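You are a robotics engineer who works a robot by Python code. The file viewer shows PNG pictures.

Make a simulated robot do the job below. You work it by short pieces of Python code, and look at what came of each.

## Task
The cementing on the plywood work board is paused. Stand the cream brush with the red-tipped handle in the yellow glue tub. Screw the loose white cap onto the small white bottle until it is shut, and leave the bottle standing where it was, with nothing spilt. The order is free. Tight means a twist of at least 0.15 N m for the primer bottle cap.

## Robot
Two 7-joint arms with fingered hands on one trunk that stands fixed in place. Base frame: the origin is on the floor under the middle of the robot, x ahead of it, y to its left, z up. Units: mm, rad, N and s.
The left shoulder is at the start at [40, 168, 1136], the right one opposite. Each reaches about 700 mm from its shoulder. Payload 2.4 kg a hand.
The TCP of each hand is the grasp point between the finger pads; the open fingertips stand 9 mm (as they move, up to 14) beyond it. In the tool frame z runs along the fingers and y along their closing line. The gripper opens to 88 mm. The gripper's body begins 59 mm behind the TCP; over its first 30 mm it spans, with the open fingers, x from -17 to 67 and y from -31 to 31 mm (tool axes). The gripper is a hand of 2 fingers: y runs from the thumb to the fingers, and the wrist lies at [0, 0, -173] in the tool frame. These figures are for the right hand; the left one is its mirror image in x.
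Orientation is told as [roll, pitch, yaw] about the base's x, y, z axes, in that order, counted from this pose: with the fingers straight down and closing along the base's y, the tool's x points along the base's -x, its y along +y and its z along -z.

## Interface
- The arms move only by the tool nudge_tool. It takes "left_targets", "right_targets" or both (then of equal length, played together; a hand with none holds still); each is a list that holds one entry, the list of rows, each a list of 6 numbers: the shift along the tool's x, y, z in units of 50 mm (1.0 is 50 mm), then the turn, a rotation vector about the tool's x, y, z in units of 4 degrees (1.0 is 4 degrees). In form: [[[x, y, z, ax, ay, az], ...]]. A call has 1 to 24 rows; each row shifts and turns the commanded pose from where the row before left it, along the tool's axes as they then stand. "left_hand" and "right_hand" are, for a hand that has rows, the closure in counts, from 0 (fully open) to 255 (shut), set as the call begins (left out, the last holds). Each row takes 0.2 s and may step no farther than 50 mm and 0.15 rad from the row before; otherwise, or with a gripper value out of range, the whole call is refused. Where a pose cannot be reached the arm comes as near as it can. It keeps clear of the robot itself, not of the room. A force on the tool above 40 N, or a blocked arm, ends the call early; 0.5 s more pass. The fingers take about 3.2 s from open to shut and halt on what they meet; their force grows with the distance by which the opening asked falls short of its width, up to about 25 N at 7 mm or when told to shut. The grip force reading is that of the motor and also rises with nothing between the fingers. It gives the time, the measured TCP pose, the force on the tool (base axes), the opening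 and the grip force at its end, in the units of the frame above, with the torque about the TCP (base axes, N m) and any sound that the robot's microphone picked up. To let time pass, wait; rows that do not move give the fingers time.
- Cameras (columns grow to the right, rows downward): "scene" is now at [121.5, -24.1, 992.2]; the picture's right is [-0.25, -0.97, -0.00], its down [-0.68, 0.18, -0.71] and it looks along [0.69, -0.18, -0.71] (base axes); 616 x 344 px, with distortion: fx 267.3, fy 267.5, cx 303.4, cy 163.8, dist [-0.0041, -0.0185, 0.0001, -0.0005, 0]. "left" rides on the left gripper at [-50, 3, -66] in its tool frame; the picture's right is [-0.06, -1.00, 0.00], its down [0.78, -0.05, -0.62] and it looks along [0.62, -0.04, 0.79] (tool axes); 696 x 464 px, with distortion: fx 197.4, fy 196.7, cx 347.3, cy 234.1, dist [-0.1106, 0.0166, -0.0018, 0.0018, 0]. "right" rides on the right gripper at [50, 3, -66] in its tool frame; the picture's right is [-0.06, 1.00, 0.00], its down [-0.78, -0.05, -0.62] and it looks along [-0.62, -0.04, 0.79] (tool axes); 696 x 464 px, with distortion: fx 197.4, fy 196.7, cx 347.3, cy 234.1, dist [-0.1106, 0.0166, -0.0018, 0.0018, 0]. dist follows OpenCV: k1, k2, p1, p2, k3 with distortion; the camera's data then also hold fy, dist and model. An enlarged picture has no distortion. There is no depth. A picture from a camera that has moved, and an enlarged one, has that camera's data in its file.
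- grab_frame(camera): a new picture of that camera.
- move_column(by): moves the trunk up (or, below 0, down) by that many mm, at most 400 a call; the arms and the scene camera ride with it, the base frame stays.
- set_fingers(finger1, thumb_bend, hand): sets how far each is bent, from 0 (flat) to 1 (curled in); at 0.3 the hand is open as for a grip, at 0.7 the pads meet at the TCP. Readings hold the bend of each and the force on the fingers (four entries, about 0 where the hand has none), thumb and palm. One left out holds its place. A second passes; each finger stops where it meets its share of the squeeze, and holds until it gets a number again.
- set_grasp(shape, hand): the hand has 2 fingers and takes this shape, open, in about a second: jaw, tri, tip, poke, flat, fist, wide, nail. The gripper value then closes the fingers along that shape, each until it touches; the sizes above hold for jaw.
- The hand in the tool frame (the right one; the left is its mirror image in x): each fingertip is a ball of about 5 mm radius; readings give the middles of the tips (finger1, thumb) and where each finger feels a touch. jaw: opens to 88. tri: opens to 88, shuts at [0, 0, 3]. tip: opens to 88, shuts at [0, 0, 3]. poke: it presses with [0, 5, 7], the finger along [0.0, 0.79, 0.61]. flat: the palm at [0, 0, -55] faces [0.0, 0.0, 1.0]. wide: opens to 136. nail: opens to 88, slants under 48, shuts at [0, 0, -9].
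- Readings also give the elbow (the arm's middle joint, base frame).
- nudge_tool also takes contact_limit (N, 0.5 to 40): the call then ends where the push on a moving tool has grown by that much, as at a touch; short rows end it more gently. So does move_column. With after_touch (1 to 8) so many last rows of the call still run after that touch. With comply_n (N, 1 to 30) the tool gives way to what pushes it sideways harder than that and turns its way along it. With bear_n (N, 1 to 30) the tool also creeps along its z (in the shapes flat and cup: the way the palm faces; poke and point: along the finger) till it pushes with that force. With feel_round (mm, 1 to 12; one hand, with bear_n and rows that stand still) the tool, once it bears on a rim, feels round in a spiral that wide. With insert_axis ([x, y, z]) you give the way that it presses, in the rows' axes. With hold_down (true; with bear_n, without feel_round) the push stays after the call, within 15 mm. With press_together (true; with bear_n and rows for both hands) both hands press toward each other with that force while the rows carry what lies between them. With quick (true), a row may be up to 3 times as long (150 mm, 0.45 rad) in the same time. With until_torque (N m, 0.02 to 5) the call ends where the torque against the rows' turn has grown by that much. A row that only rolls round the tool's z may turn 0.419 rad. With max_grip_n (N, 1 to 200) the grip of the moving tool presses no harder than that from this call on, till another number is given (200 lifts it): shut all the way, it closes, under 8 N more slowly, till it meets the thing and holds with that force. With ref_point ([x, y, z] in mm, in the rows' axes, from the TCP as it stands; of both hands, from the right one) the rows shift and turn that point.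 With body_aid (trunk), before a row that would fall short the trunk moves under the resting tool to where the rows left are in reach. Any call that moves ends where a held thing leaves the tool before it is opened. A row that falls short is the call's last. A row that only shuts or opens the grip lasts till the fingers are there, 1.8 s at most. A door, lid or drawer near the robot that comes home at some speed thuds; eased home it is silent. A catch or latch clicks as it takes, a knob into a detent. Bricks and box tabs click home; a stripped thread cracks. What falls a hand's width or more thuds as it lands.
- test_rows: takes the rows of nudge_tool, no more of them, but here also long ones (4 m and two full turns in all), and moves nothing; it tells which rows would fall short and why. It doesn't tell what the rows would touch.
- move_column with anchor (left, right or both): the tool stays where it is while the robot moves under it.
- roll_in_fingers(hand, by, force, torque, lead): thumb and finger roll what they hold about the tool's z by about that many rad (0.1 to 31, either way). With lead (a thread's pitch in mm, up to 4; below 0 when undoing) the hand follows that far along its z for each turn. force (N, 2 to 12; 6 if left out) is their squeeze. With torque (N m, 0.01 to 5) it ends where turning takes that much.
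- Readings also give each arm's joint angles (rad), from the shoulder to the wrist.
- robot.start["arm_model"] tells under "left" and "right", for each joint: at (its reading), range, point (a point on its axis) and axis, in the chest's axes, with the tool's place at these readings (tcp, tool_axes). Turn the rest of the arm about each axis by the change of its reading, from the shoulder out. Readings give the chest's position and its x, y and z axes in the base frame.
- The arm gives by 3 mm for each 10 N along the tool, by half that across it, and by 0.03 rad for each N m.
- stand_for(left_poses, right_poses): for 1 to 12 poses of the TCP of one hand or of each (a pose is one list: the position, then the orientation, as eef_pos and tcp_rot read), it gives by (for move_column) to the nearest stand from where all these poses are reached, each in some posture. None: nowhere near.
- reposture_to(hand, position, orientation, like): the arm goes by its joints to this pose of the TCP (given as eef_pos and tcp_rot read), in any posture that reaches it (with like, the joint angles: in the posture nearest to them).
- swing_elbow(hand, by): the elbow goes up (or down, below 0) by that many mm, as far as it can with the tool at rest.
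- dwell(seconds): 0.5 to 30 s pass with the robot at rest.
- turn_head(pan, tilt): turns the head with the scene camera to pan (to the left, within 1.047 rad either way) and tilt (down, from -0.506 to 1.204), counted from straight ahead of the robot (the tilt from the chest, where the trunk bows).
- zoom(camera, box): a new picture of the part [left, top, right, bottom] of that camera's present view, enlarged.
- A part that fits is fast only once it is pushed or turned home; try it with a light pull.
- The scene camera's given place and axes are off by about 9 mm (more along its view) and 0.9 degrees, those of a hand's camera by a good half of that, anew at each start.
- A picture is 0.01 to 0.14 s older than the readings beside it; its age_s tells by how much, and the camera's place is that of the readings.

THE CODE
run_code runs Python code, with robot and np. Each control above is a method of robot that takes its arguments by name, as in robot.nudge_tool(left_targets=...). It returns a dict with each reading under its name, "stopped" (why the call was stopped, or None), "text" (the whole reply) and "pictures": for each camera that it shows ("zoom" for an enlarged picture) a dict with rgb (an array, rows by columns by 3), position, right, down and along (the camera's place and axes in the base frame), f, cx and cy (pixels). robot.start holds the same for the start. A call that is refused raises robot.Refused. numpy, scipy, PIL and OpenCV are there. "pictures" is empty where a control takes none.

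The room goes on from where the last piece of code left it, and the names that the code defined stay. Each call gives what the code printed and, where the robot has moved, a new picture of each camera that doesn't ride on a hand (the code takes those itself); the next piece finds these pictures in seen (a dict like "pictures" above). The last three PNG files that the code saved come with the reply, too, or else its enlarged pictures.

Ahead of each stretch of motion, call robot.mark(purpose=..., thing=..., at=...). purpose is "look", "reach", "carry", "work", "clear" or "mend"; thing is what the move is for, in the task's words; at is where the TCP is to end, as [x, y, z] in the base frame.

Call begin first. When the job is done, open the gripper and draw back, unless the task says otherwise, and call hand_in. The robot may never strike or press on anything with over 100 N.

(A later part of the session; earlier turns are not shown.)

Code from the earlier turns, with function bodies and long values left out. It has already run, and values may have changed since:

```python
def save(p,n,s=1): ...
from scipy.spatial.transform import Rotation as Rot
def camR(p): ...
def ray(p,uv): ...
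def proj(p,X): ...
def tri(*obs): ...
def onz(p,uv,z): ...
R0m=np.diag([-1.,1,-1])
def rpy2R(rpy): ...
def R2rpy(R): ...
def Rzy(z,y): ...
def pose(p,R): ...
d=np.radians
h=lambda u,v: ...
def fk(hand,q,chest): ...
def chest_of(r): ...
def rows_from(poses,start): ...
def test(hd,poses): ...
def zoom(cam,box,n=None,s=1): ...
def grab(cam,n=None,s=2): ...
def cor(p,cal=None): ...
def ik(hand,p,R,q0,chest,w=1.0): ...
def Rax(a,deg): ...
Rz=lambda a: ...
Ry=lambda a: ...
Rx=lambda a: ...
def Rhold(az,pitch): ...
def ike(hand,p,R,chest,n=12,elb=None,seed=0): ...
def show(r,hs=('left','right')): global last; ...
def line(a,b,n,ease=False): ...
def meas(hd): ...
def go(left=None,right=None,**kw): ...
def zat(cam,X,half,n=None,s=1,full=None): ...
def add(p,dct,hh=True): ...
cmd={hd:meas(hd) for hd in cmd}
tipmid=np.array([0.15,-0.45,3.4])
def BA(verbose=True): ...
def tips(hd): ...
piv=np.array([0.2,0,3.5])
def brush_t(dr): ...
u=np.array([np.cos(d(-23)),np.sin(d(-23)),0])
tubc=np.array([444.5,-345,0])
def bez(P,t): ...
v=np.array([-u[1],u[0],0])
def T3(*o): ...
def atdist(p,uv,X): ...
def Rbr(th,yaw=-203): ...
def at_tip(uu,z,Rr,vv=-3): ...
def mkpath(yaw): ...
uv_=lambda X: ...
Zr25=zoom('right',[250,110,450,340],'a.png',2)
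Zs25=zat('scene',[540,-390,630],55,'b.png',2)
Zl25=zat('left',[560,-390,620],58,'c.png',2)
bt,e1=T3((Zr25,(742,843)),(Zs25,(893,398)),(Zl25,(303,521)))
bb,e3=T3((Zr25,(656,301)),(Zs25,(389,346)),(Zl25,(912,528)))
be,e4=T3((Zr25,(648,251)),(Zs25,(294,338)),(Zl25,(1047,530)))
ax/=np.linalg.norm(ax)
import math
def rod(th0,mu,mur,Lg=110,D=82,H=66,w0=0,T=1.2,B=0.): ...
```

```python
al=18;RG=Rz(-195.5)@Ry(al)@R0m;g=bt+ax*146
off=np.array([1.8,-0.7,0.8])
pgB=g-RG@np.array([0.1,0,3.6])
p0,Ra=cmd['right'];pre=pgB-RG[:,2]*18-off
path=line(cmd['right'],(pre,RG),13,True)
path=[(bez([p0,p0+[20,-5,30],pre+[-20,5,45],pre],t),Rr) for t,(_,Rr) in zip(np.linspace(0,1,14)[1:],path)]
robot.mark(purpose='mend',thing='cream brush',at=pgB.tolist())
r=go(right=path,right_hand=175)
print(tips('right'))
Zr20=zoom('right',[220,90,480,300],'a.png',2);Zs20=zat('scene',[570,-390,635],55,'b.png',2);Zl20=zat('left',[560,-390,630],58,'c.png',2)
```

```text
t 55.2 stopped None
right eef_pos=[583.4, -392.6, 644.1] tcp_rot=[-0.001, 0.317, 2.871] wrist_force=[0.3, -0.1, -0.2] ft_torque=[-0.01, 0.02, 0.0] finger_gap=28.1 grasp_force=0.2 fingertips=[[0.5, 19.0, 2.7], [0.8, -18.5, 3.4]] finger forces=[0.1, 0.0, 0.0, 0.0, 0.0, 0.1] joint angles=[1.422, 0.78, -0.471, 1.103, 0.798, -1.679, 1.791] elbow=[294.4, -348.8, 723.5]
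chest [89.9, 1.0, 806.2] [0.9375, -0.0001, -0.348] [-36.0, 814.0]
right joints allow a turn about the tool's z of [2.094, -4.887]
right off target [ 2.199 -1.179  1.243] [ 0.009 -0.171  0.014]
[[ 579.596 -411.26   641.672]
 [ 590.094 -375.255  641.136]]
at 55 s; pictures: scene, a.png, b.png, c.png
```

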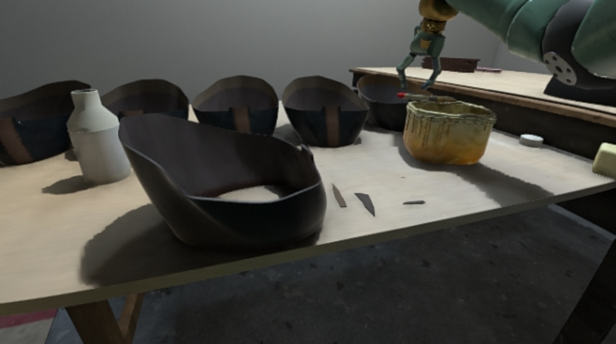

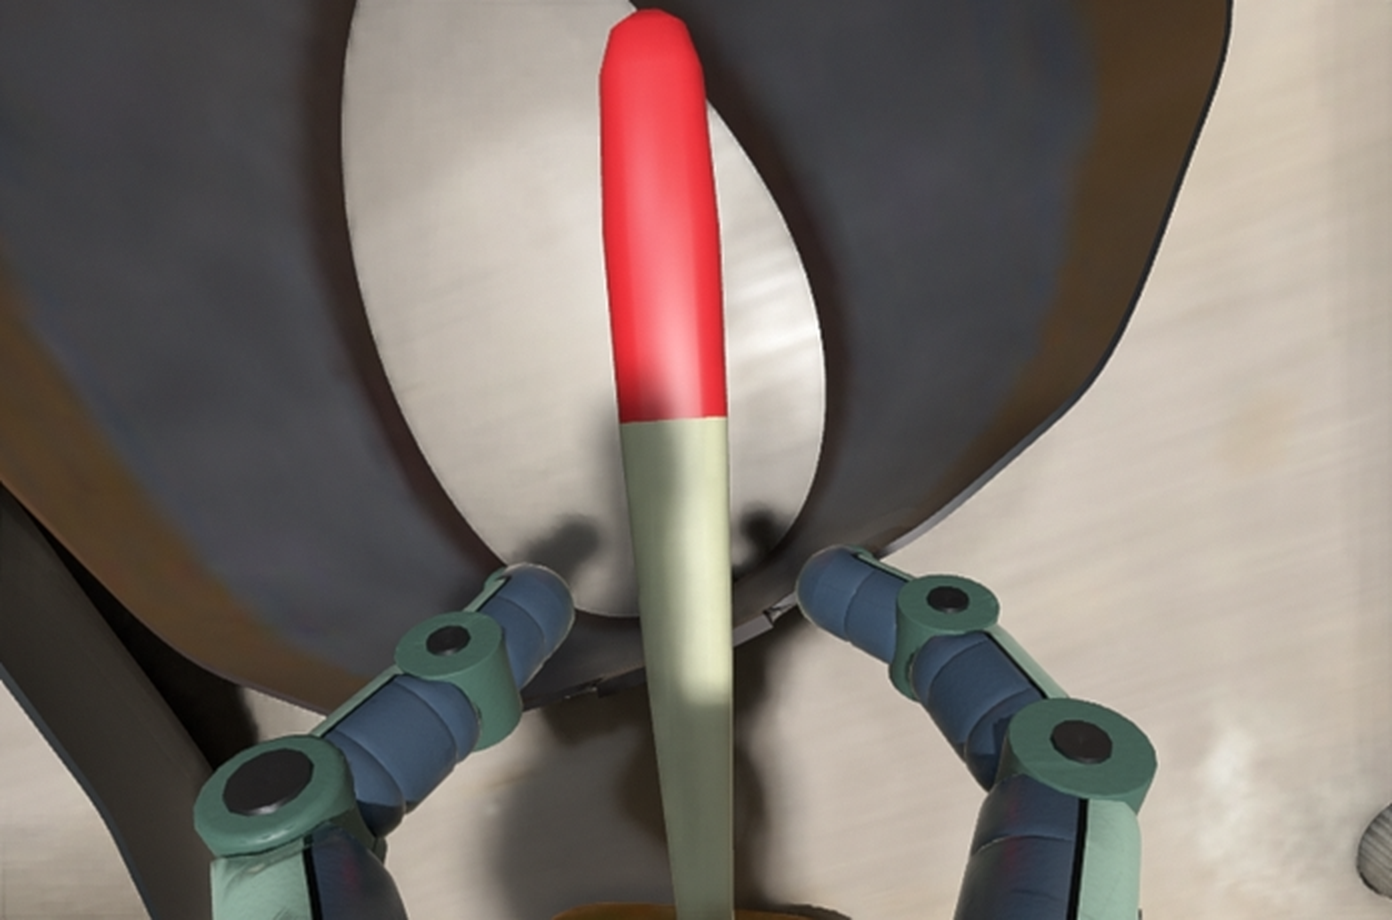

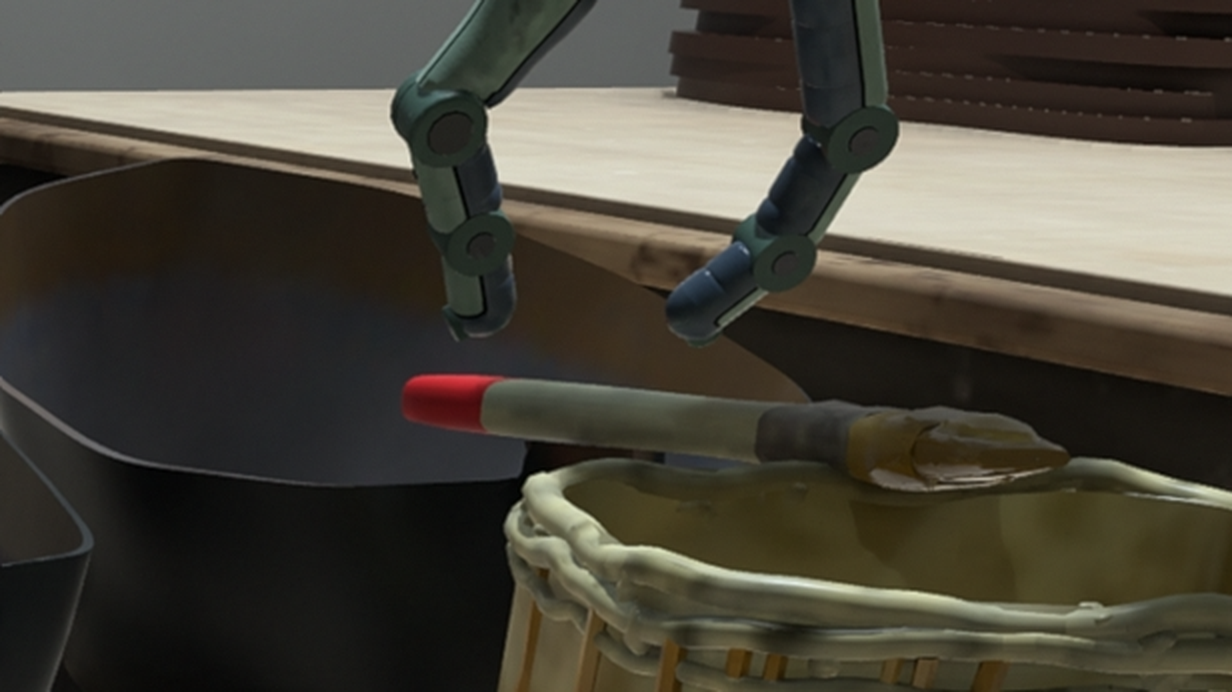

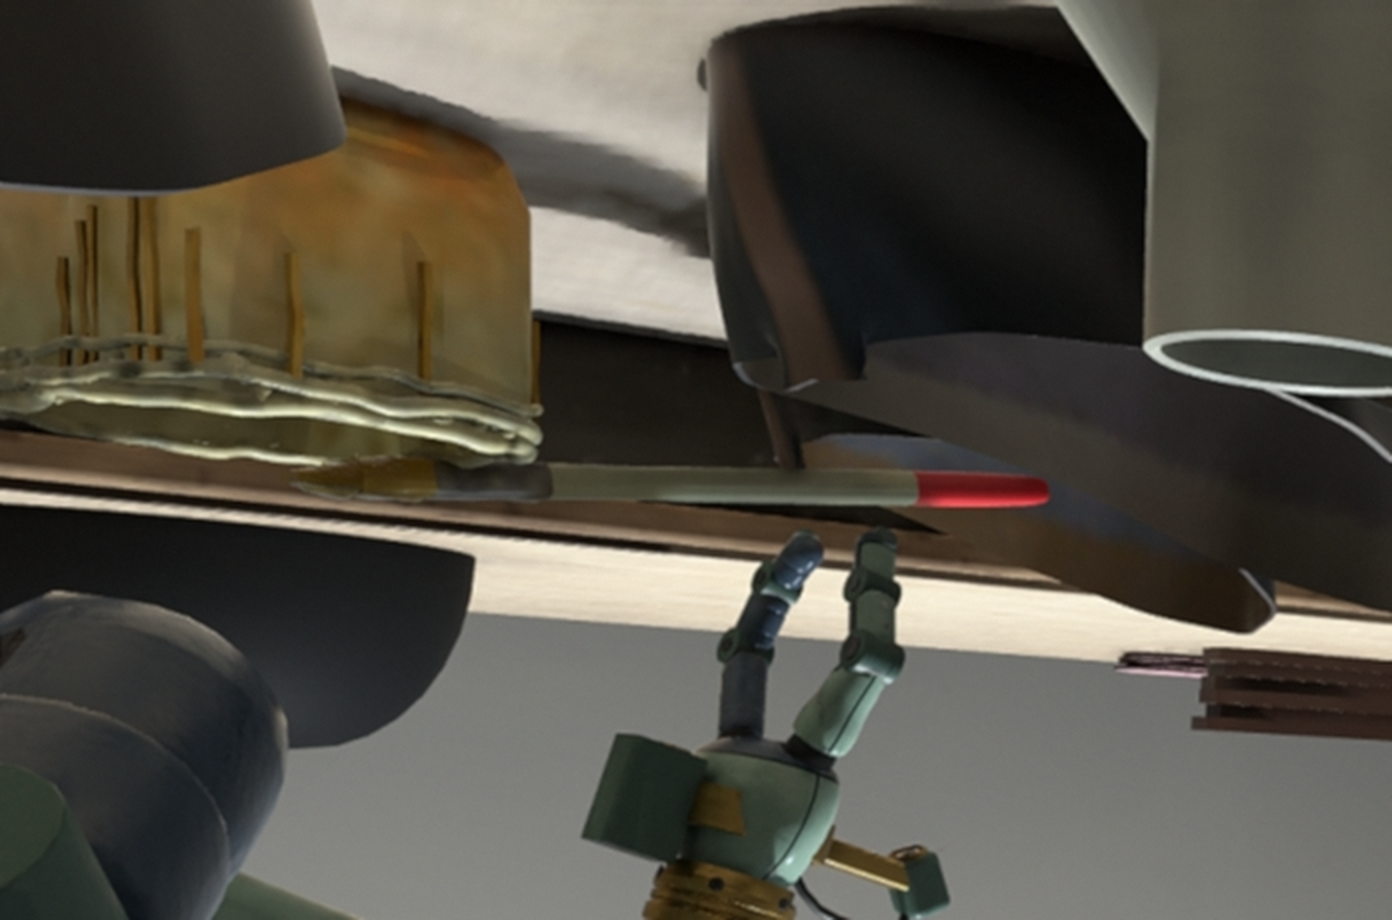

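```python
pt=cmd['right'][0]+RG[:,2]*18.6
r=go(right=line(cmd['right'],(pt,RG),4,True),contact_limit=3)
if not r['stopped']:
    r=go(right=[(pt,RG)]*3,right_hand=255,max_grip_n=11)
Zr21=zoom('right',[220,130,480,340],'a.png',2);Zs21=zat('scene',[570,-390,635],55,'b.png',2);Zl21=zat('left',[560,-390,630],58,'c.png',2)
```

```text
t 56.5 stopped None
right eef_pos=[588.4, -394.2, 626.8] tcp_rot=[0.0, 0.319, 2.871] wrist_force=[-0.1, -0.4, -0.4] ft_torque=[0.03, -0.01, 0.05] finger_gap=28.1 grasp_force=0.0 fingertips=[[0.5, 19.0, 2.7], [0.8, -18.5, 3.4]] finger forces=[0.1, 0.0, 0.1, 0.0, 0.0, 0.0] joint angles=[1.407, 0.759, -0.476, 1.052, 0.782, -1.621, 1.772] elbow=[297.7, -346.0, 723.7]
chest [89.8, 1.0, 806.3] [0.9375, 0.0, -0.3479] [-36.0, 814.0]
right joints allow a turn about the tool's z of [1.92, -4.887]
right off target [ 1.66  -1.243  1.633] [-0.074 -0.267 -0.004]
t 58.0 stopped None
right eef_pos=[588.3, -394.2, 626.8] tcp_rot=[0.0, 0.319, 2.871] wrist_force=[0.6, -0.6, 0.5] ft_torque=[0.02, -0.03, 0.04] finger_gap=12.3 grasp_force=10.6 fingertips=[[0.4, 9.9, 2.9], [0.1, -11.3, 2.5]] finger forces=[9.5, 0.0, 0.1, 0.0, 9.6, 0.1] joint angles=[1.407, 0.759, -0.476, 1.052, 0.784, -1.623, 1.772] elbow=[297.7, -346.0, 723.7]
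chest [89.8, 1.0, 806.2] [0.9375, 0.0, -0.3479] [-36.0, 814.0]
left_mean force [-0.17, -0.12, 0.02]
right_mean force [0.14, -0.15, -0.09]
right_touch [[0.2, 8.1, 3.3], [-0.1, -8.3, 3.3]]
right joints allow a turn about the tool's z of [1.92, -4.887]
right off target [ 1.56  -1.243  1.633] [-0.074 -0.267 -0.004]
at 58 s; pictures: scene, a.png, b.png, c.png
```

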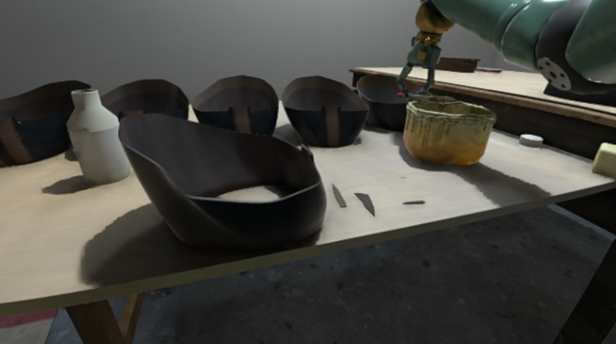

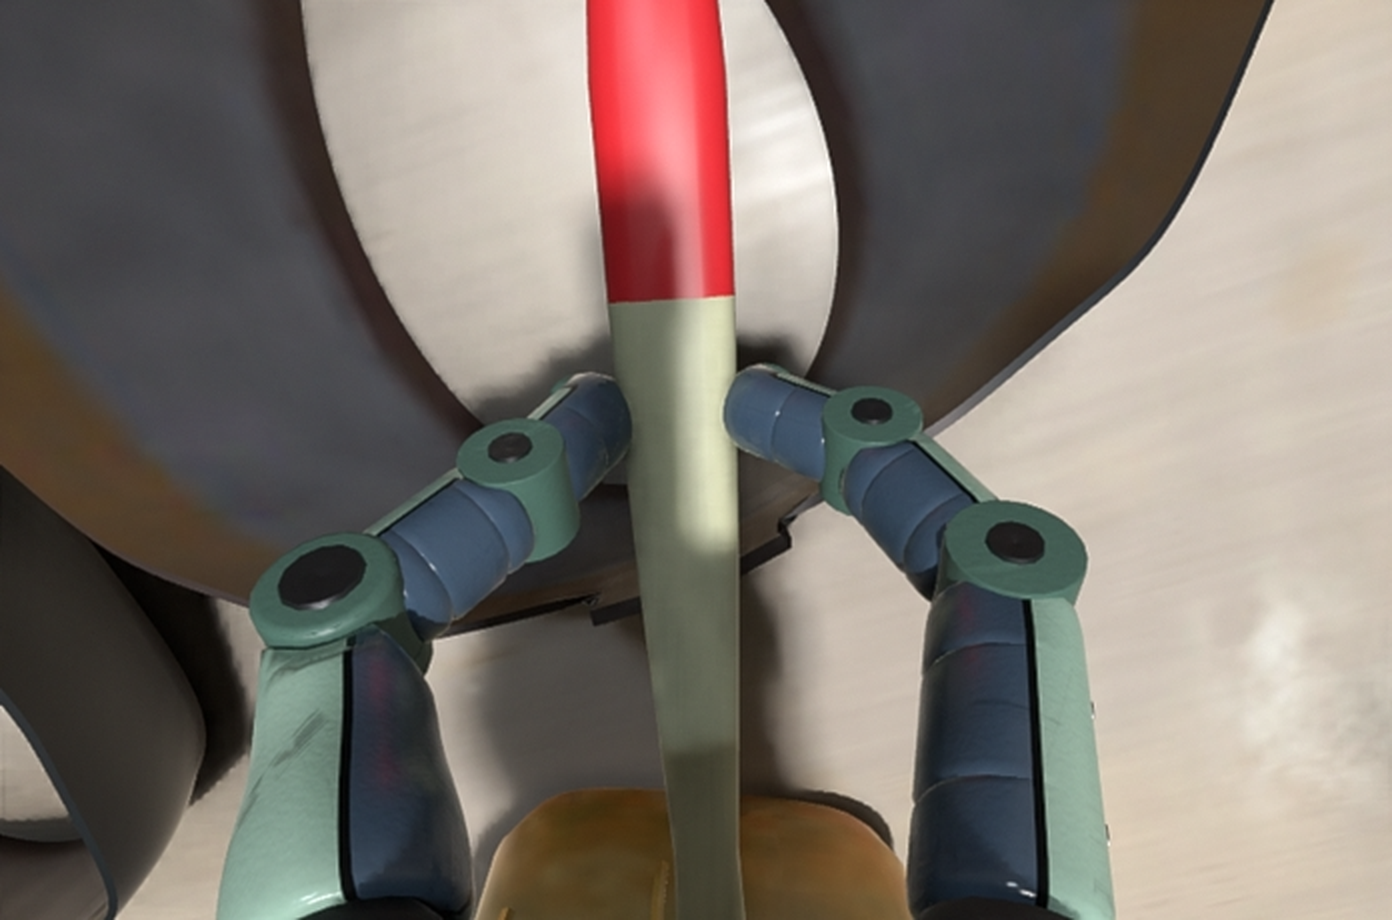

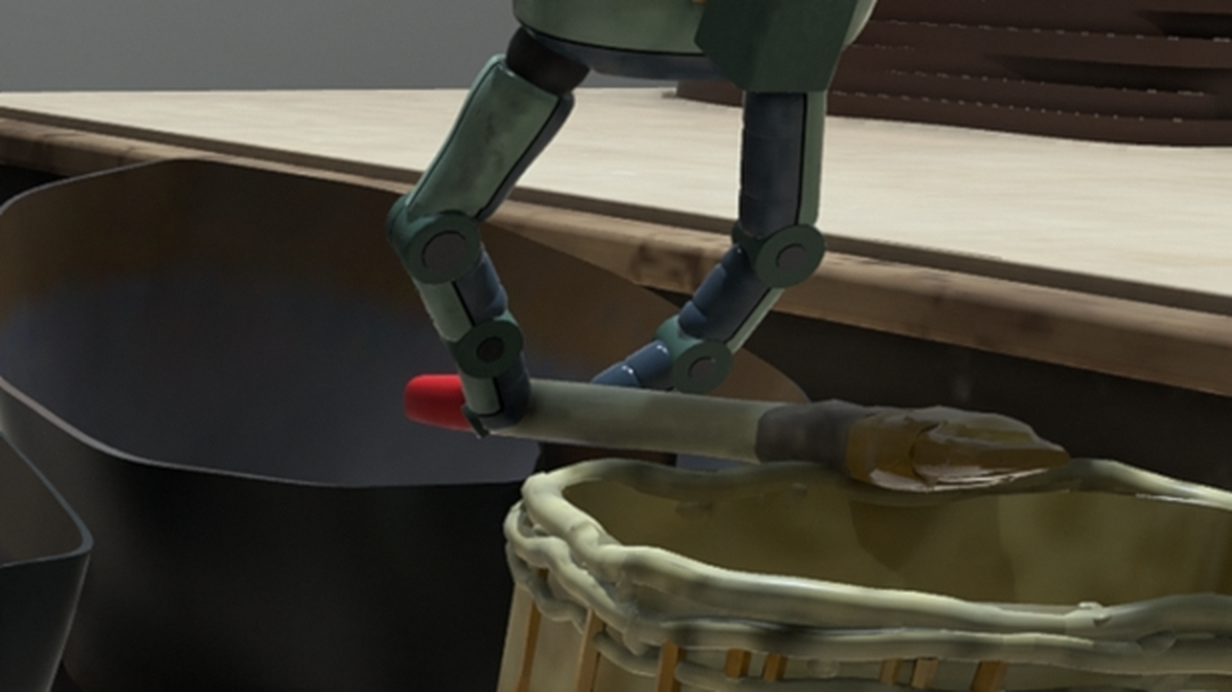

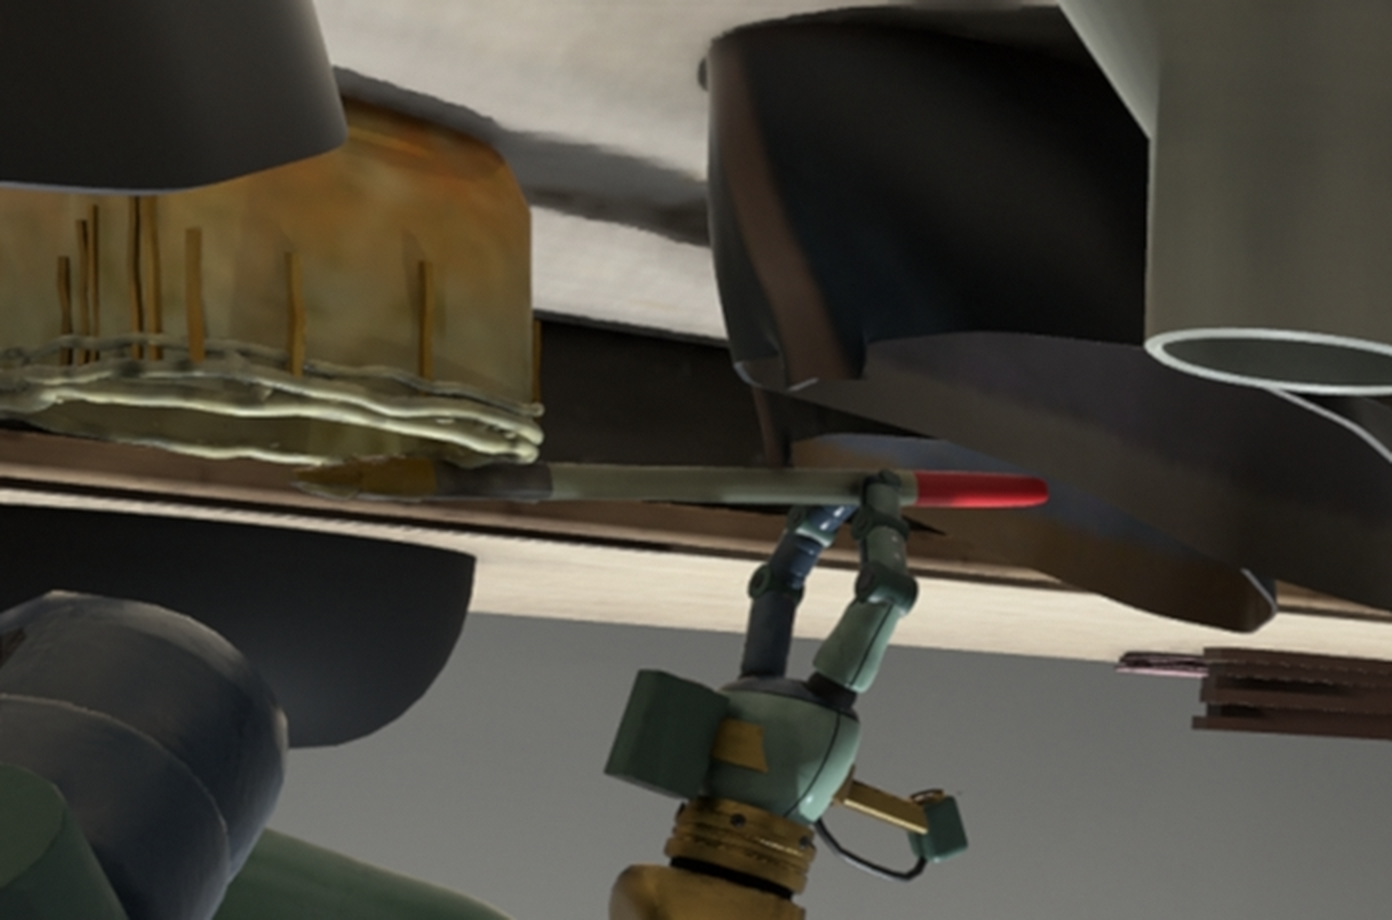

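```python
a=RG.T@(bt-cmd['right'][0]);print(a)
def Rbr(th,yaw=-203): return Rz(yaw)@Ry(th+7+al)@R0m
tipE=tubc+u*-25+v*-1+[0,0,582];path=[]
for t in np.linspace(0,1,17)[1:]:
    s=1-(1-(0.4*t+0.6*(3*t*t-2*t**3)))**1.6
    th=-7+s*52;Rr=Rbr(th,-195.5-7.5*s)
    tp=bez([bt,bt+[0,0,22],bt+[0,0,-5]+u*3,tipE+u*4+[0,0,4],tipE],t)
    q_=uv_(tp);print(q_.round(),round(th),round((40-q_[0])*np.sin(d(th))-(632-q_[2])*np.cos(d(th)),1))
    path.append((tp-Rr@a,Rr))
tx=test('right',path);print(tx)
if 'every row' in tx:
    robot.mark(purpose='carry',thing='cream brush',at=path[-1][0].tolist())
    r=go(right=path)
    Zr22=zoom('right',[220,170,480,370],'a.png',2);Zs22=zat('scene',[470,-360,660],90,'b.png',2);Zl22=zat('left',[480,-360,660],65,'c.png',2)
```

```text
[-130.116    0.141  -58.933]
[  9.  -7. 645.] -4 11.0
[  9.  -7. 648.] -1 15.2
[  9.  -7. 648.] 3 17.7
[  8.  -7. 646.] 8 18.8
[  7.  -7. 643.] 13 18.6
[  5.  -6. 639.] 18 17.5
[  3.  -6. 634.] 23 15.9
[  0.  -5. 627.] 28 14.2
[ -3.  -5. 620.] 32 12.7
[ -6.  -4. 613.] 36 11.7
[-10.  -3. 606.] 39 11.0
[-14.  -3. 599.] 41 10.7
[-17.  -2. 593.] 43 10.6
[-21.  -1. 588.] 44 10.6
[-23.  -1. 584.] 45 10.6
[-25.  -1. 582.] 45 10.6
every row is in reach
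right fingertips at the last pose, as now bent (base frame): [[515.0, -386.0, 684.0], [523.0, -367.0, 684.0]]
t 61.4 stopped None
right eef_pos=[517.6, -375.3, 686.3] tcp_rot=[-0.017, 1.221, 2.725] wrist_force=[-0.1, 1.0, -0.2] ft_torque=[0.01, -0.02, 0.01] finger_gap=12.7 grasp_force=11.3 fingertips=[[0.4, 9.9, 2.9], [-0.2, -10.2, 1.9]] finger forces=[10.2, 0.0, 0.0, 0.0, 10.2, 0.0] joint angles=[0.419, 1.105, 0.005, 2.129, 0.22, -1.108, 2.585] elbow=[139.8, -411.0, 680.1]
chest [89.2, 0.1, 806.5] [0.9379, 0.0, -0.3468] [-36.0, 814.0]
right_touch [[-0.6, 6.2, 2.9], [0.1, -6.7, 2.5]]
right joints allow a turn about the tool's z of [2.443, -6.109]
right off target [ 4.507 -0.251  2.187] [ 0.323 -0.094  0.046]
at 61 s; pictures: scene, a.png, b.png, c.png
```

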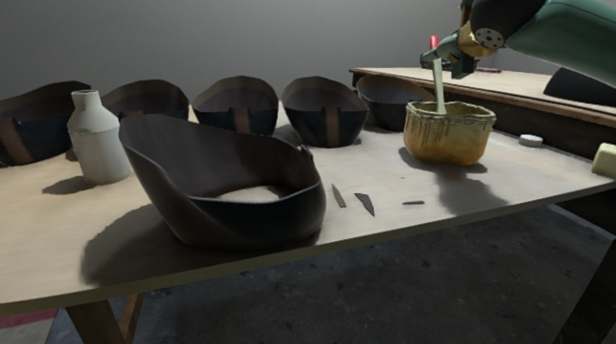

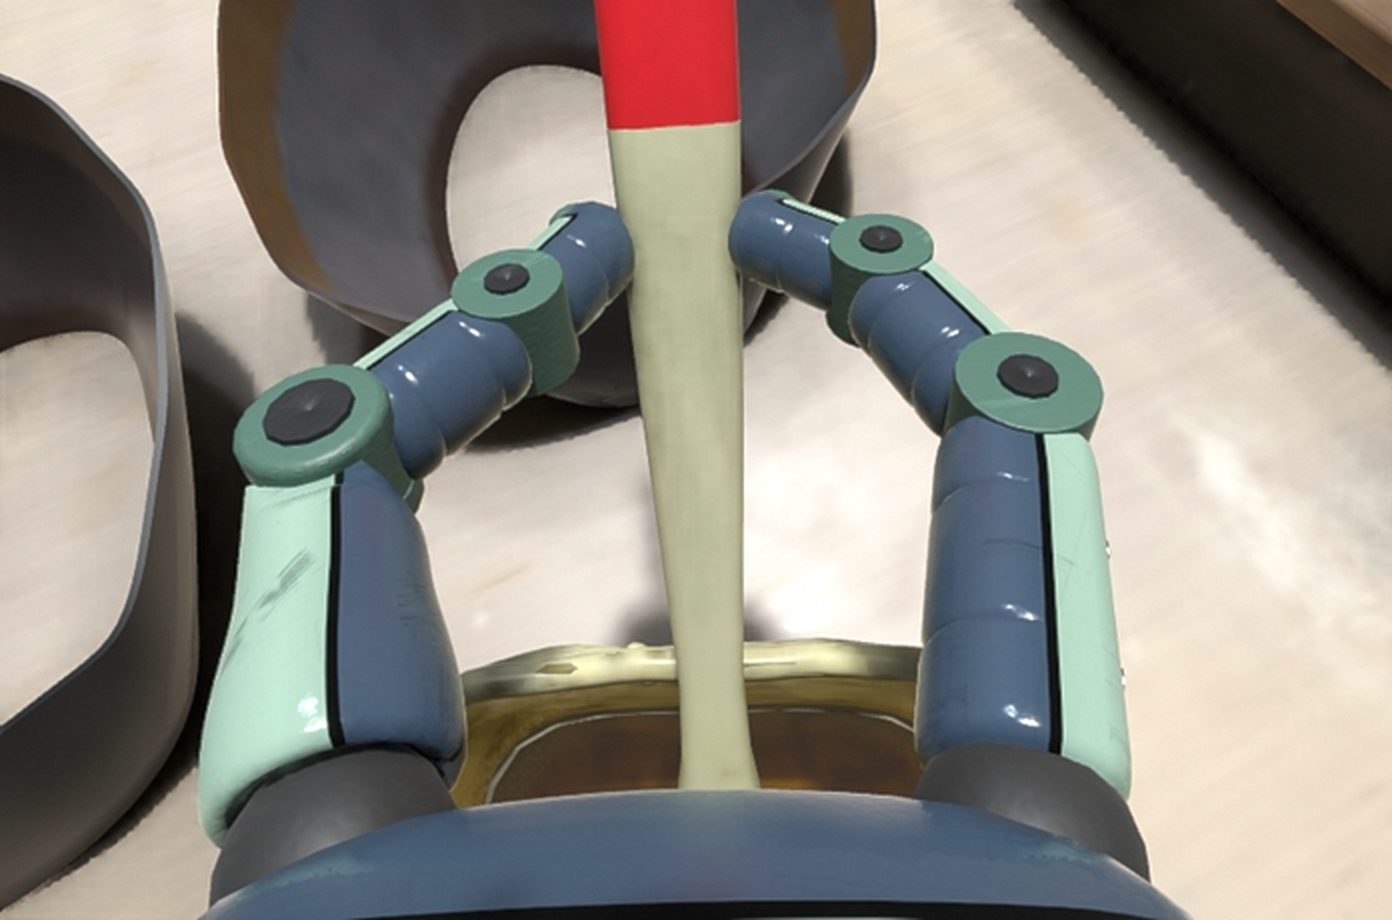

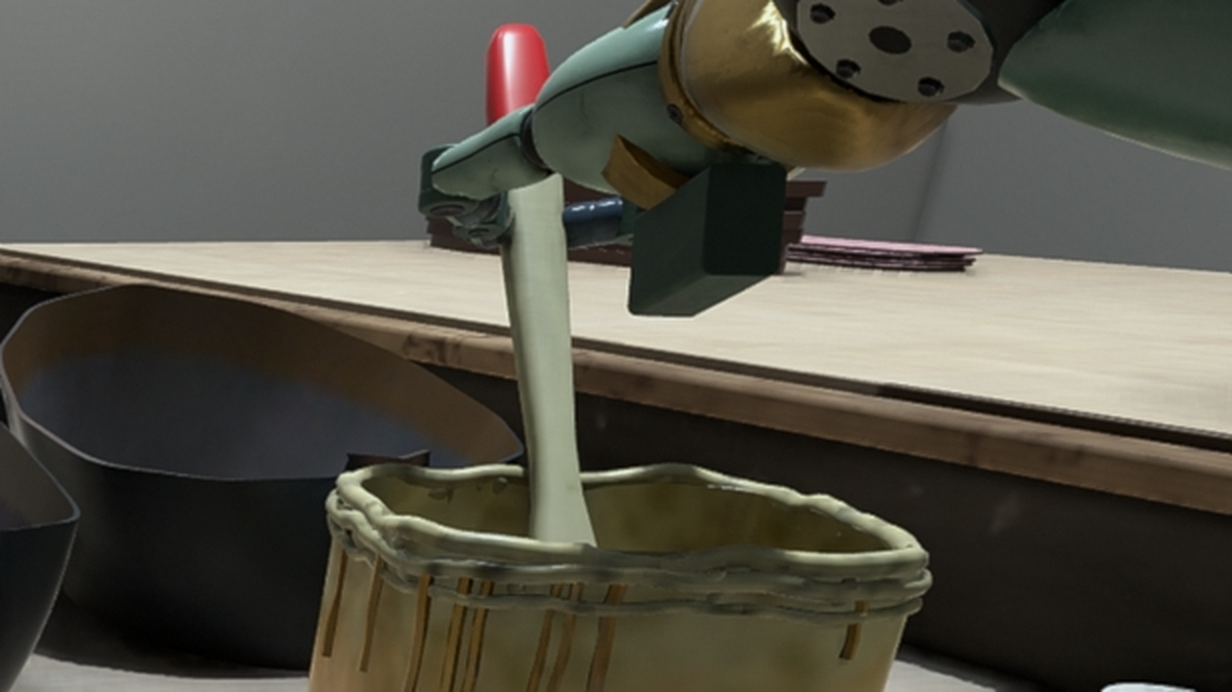

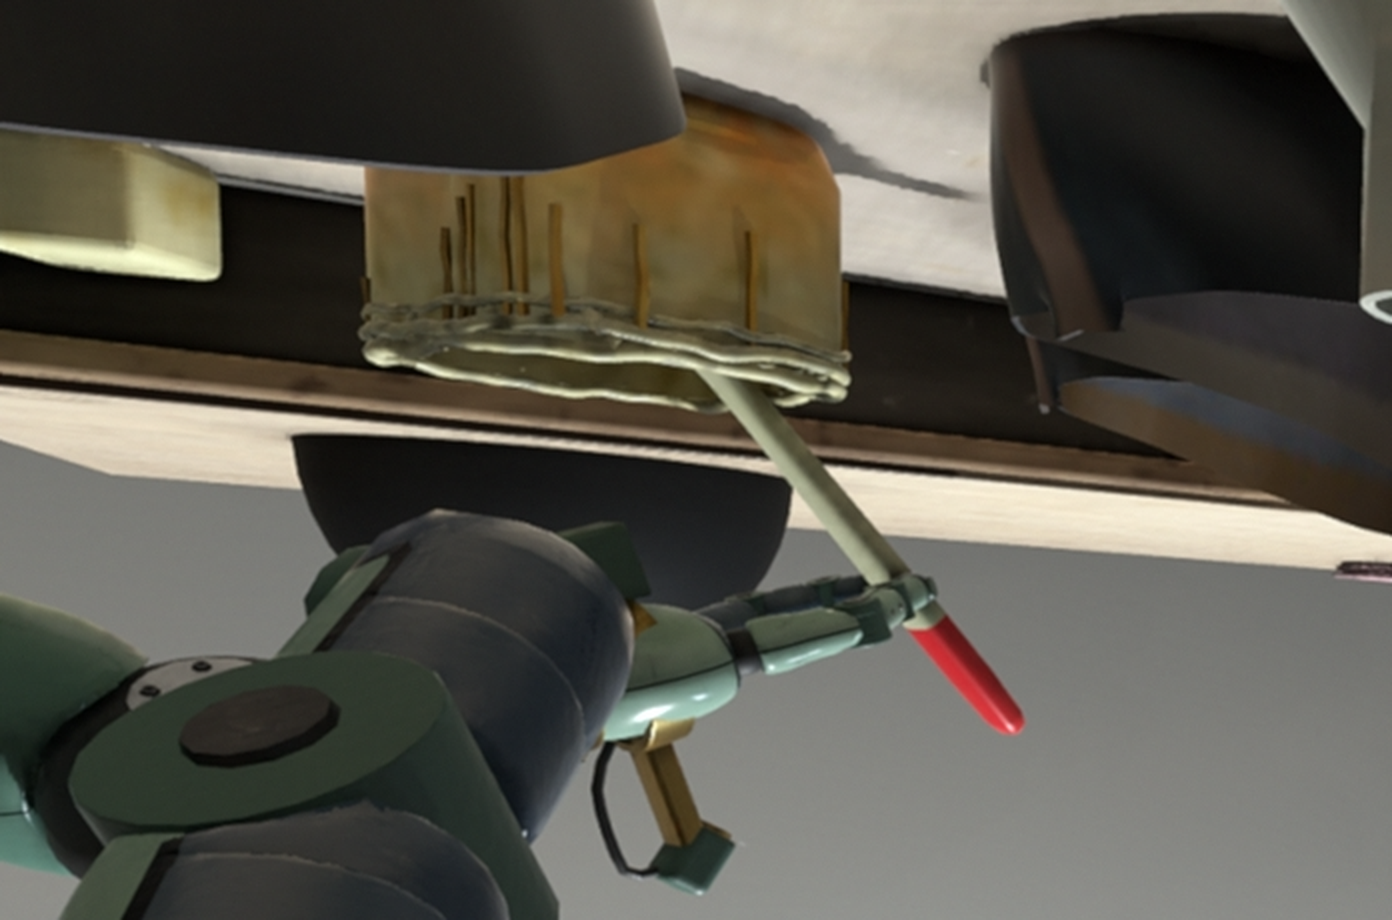

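```python
def plane(p,a_,b_):
    o,d1=ray(cor(p),h(*a_));_,d2=ray(cor(p),h(*b_));n=np.cross(d1,d2);return o,n/np.linalg.norm(n)
def axis(planes,endobs):
    N=np.array([n for o,n in planes]);dr_=np.linalg.svd(N)[2][-1];dr_*=np.sign(dr_[2])
    o,dd=ray(cor(endobs[0]),h(*endobs[1]));n3=np.cross(dd,np.cross(dr_,dd))
    X=np.linalg.lstsq(np.vstack([N,n3]),np.array([o_@n for o_,n in planes]+[o@n3]),rcond=None)[0]
    tp=uv_(X-dr_*210);th=np.arctan2(dr_[2],dr_@u)
    print('end',uv_(X),'tip',tp,'th',np.degrees(th),'side',np.degrees(np.arcsin(dr_@v)),'axis over rim corner',(40-tp[0])*np.sin(th)-(632-tp[2])*np.cos(th))
    return X,dr_
E_,dr_=axis([plane(Zl22,(735,392),(1017,731)),plane(Zs22,(552,460),(516,40)),plane(Zr22,(675,125),(712,680))],(Zl22,(1017,731)))
E_,dr_=axis([plane(Zl22,(735,392),(1017,731)),plane(Zs22,(552,460),(516,40))],(Zl22,(1017,731)))
print(uv_(cmd['right'][0]+cmd['right'][1]@piv))
```

```text
end [124.702  -2.365 733.309] tip [-16.847  -0.059 578.201] th 47.61695372181266 side -0.6290558365133009 axis over rim corner 5.725598735278744
end [124.674  -2.336 733.312] tip [-17.882   1.725 579.165] th 47.23724443866528 side -1.1080398869404158 axis over rim corner 6.621911300430547
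[ 78.239  -0.859 683.104]
at 61 s; pictures: none, as the robot has not moved
```

```python
tip0=tubc+u*-17.3+v*0.5+[0,0,578.7]
Rc=cmd['right'][1];a=Rc.T@(tip0-cmd['right'][0])
def pose_tip(uu,z,cl=6.0):
    th=np.degrees(np.arctan2(632-z,40-uu)+np.arcsin(cl/np.hypot(632-z,40-uu)))
    Rr=Rax(v,47.4-th)@Rc
    return (tubc+u*uu+v*0.5+[0,0,z]-Rr@a,Rr)
us=np.r_[[-20,-23.5,-27,-29.5,-31],-31-0.65*np.arange(1,20)]
zs=np.interp(-us,[17.3,31,36,45],[578.7,567.5,565.5,565.3])
path=[pose_tip(a_,b_) for a_,b_ in zip(us,zs)]
robot.mark(purpose='carry',thing='cream brush',at=path[-5][0].tolist())
r=go(right=path,contact_limit=1.0)
Zr23=zoom('right',[220,170,480,370],'a.png',2);Zs23=zat('scene',[470,-360,660],90,'b.png',2);Zl23=zat('left',[480,-360,660],65,'c.png',2)
```

```text
t 64.5 stopped stopped in row 13 (right hand): the force on the tool changed by as much as was asked; the commanded pose now lies on the row's line, as far along as the tool got
right eef_pos=[504.5, -370.6, 669.5] tcp_rot=[-0.003, 1.183, 2.739] wrist_force=[0.0, 0.0, -0.4] ft_torque=[0.01, 0.0, -0.01] finger_gap=12.7 grasp_force=10.5 fingertips=[[0.4, 9.9, 2.9], [-0.2, -10.2, 1.9]] finger forces=[10.3, 0.1, 0.0, 0.1, 10.1, 0.0] joint angles=[0.346, 1.051, 0.065, 2.168, 0.216, -1.136, 2.539] elbow=[133.0, -404.1, 666.4]
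chest [89.1, 0.4, 805.3] [0.9376, 0.0, -0.3478] [-35.0, 815.0]
right_touch [[-0.4, 6.8, 2.8], [-0.2, -7.3, 1.7]]
right joints allow a turn about the tool's z of [2.269, -6.109]
stopped in row 13 (right hand) the force on the tool changed by as much as was asked; the commanded pose now lies on the row's line, as far along as the tool got
right off target [ 6.439 -1.931  8.114] [-1.229 -3.069  0.09 ]
at 65 s; pictures: scene, a.png, b.png, c.png
```

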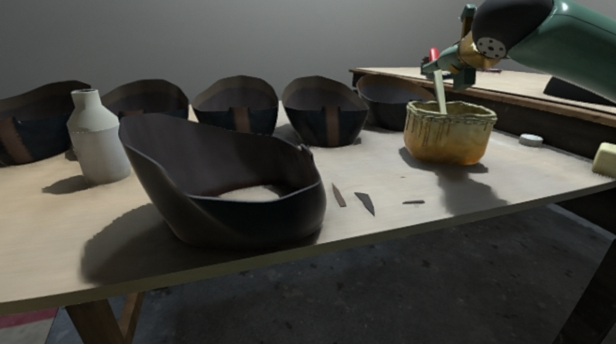

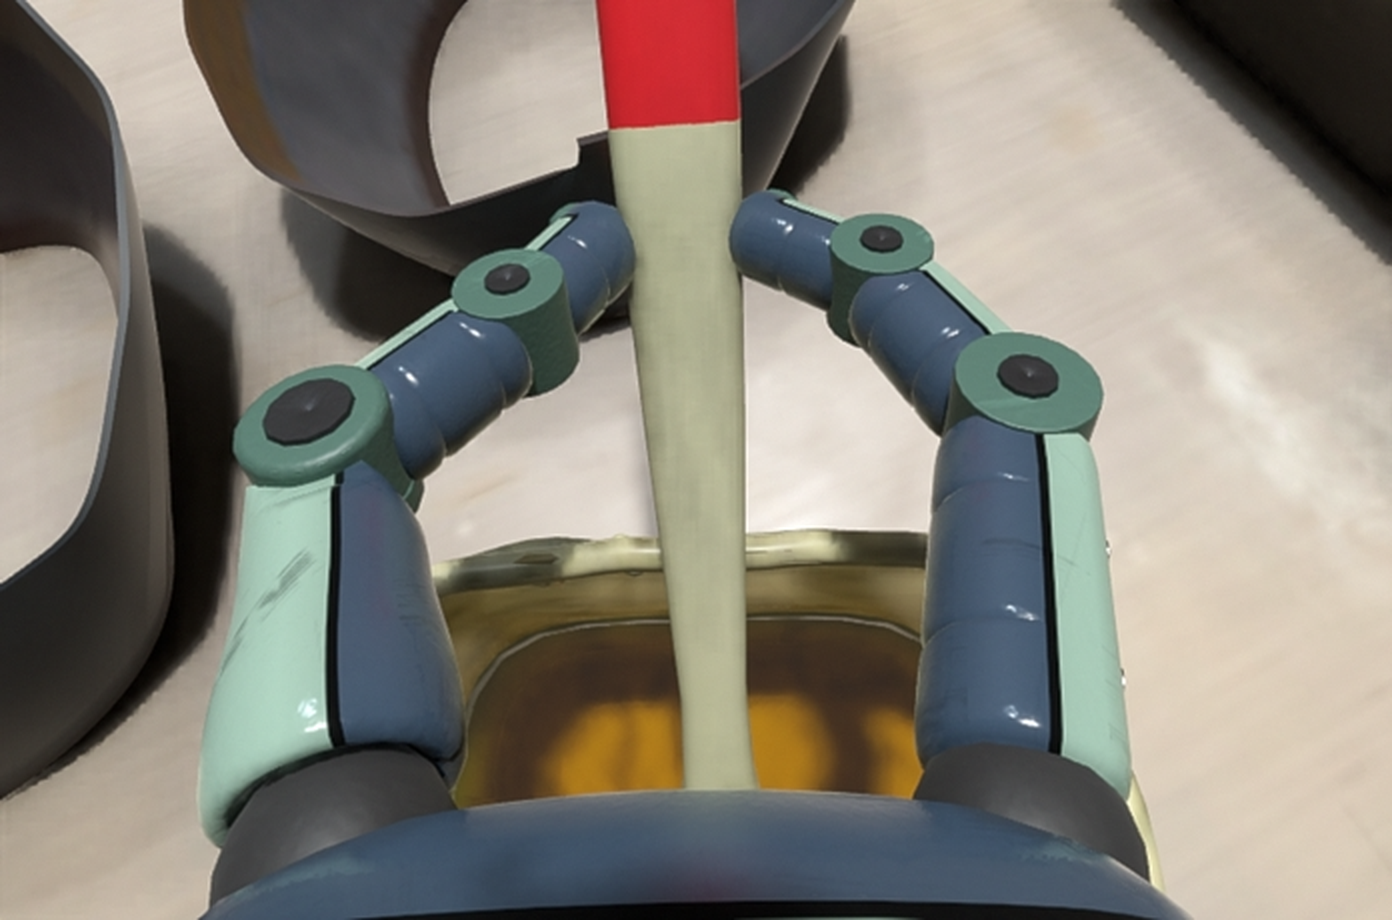

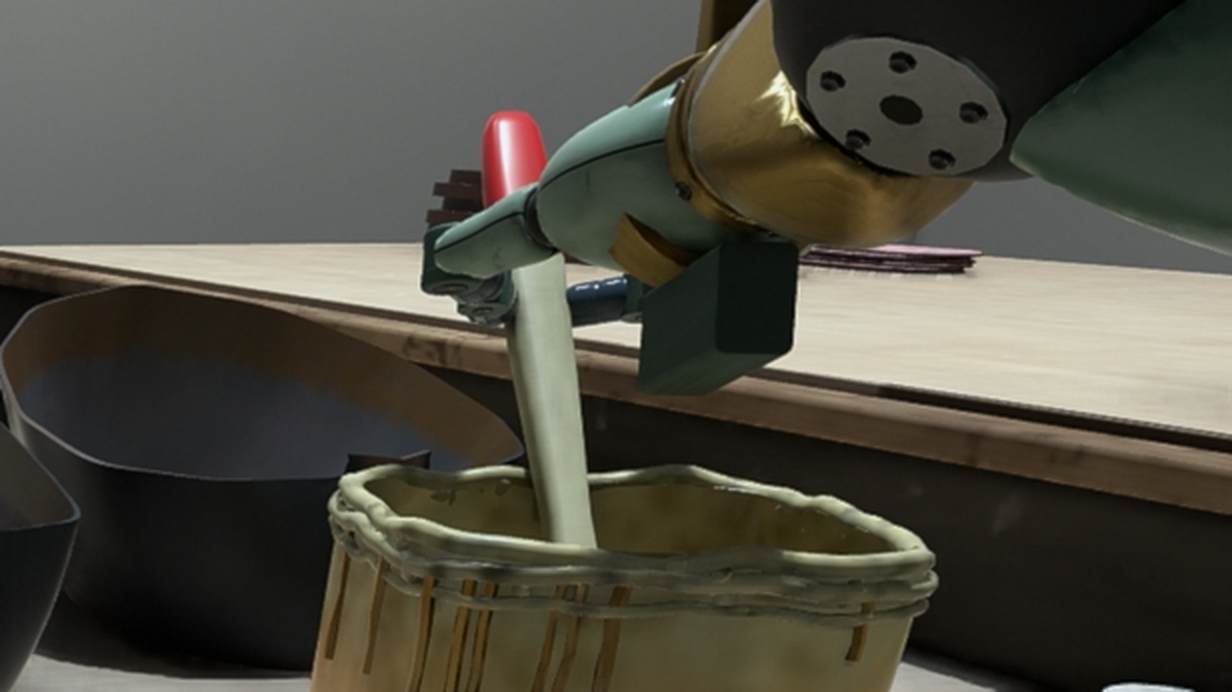

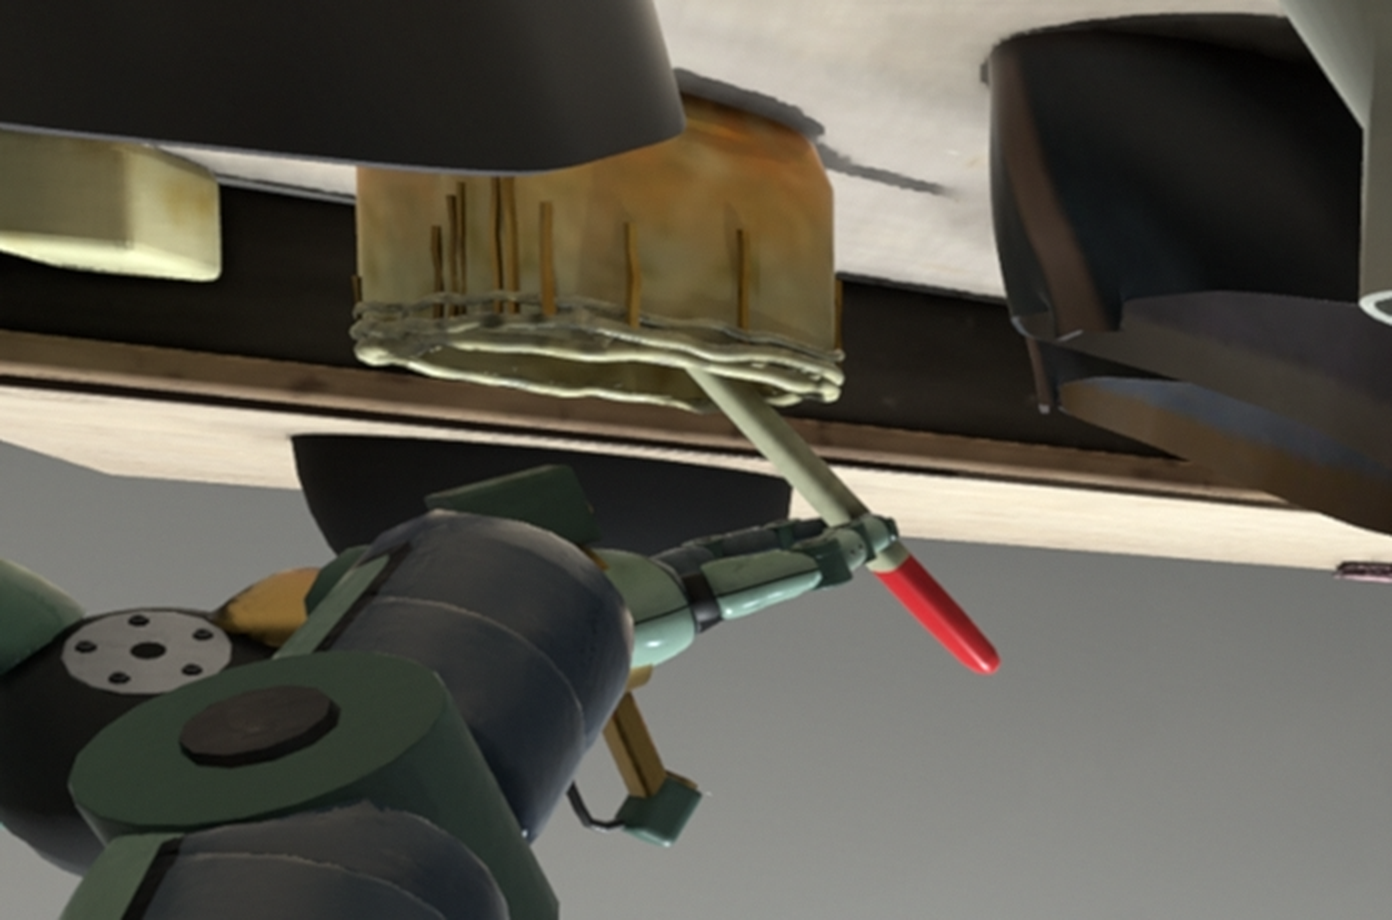

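```python
E_,dr_=axis([plane(Zl23,(730,392),(993,670)),plane(Zs23,(557,470),(512,125)),plane(Zr23,(675,125),(712,660))],(Zl23,(993,670)))
E_,dr_=axis([plane(Zl23,(730,392),(993,670)),plane(Zs23,(557,470),(512,125))],(Zl23,(993,670)))
P,R=meas('right')
for i in range(4,13):print(i,us[i],P-path[i][0],np.degrees(Rot.from_matrix(R@path[i][1].T).as_rotvec()))
for p,uvs in((Zr22,[(660,680),(760,678),(660,660)]),(Zr23,[(650,570),(760,567),(650,550)])):
    print([uv_(onz(cor(p),h(*uv),z)) for uv,z in zip(uvs,(628.5,628.5,631))])
```

```text
end [115.259  -1.814 712.35 ] tip [-36.667  -0.899 567.376] th 43.65853992934542 side -0.2497125010710632 axis over rim corner 6.174701451200939
end [115.698  -2.273 712.282] tip [-37.639   1.357 568.844] th 43.08966205193033 side -0.9904730329949688 axis over rim corner 6.916400853871487
4 -31.0 [ 1.407  0.204 -0.864] [0.317 0.581 0.093]
5 -31.65 [ 1.726  0.069 -0.323] [0.251 0.425 0.093]
6 -32.3 [ 2.049 -0.068  0.216] [0.185 0.271 0.092]
7 -32.95 [ 2.376 -0.207  0.752] [0.121 0.119 0.092]
8 -33.6 [ 2.708 -0.348  1.285] [ 0.058 -0.031  0.092]
9 -34.25 [ 3.044 -0.49   1.815] [-0.005 -0.179  0.092]
10 -34.9 [ 3.384 -0.635  2.343] [-0.067 -0.325  0.092]
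11 -35.55 [ 3.728 -0.781  2.868] [-0.128 -0.469  0.092]
12 -36.2 [ 4.027 -0.907  3.366] [-0.2   -0.639  0.092]
[array([ 40.076,   6.84 , 628.5  ]), array([ 39.861,  -8.12 , 628.5  ]), array([ 42.506,   6.567, 631.   ])]
[array([ 38.652,   6.498, 628.5  ]), array([ 38.455,  -8.963, 628.5  ]), array([ 40.869,   6.22 , 631.   ])]
at 65 s; pictures: none, as the robot has not moved
```

```python
cmd['right']=(path[8][0]+[0.8,0,0.4],path[8][1])
tip0=tubc+u*-37+[0,0,568];Pc,Rc=cmd['right']
path=[(tip0+Rax(v,x)@(Pc-tip0),Rax(v,x)@Rc) for x in np.linspace(0,1.1,6)[1:]]
r=go(right=path,contact_limit=1.0,max_grip_n=3)
Zr24=zoom('right',[220,170,480,370],'a.png',2);Zs24=zat('scene',[470,-360,660],90,'b.png',2);Zl24=zat('left',[480,-360,660],65,'c.png',2)
```

```text
t 66.1 stopped stopped in row 5 (right hand): the force on the tool changed by as much as was asked; the commanded pose now lies on the row's line, as far along as the tool got
right eef_pos=[506.7, -371.9, 668.3] tcp_rot=[-0.017, 1.164, 2.726] wrist_force=[-0.1, 0.0, 0.9] ft_torque=[0.02, 0.03, -0.01] finger_gap=11.7 grasp_force=3.5 fingertips=[[0.0, 11.0, 4.0], [0.4, -11.2, 2.7]] finger forces=[2.9, 0.0, 0.1, 0.1, 2.8, 0.0] joint angles=[0.368, 1.052, 0.052, 2.155, 0.246, -1.147, 2.531] elbow=[137.5, -401.4, 665.5]
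chest [89.0, 0.5, 805.3] [0.9376, 0.0, -0.3477] [-35.0, 815.0]
right_touch [[-0.6, 6.8, 3.4], [0.2, -7.5, 3.0]]
right joints allow a turn about the tool's z of [2.269, -6.109]
stopped in row 5 (right hand) the force on the tool changed by as much as was asked; the commanded pose now lies on the row's line, as far along as the tool got
right off target [ 2.347 -0.9    1.63 ] [ 0.347 -0.169  0.083]
at 66 s; pictures: scene, a.png, b.png, c.png
```

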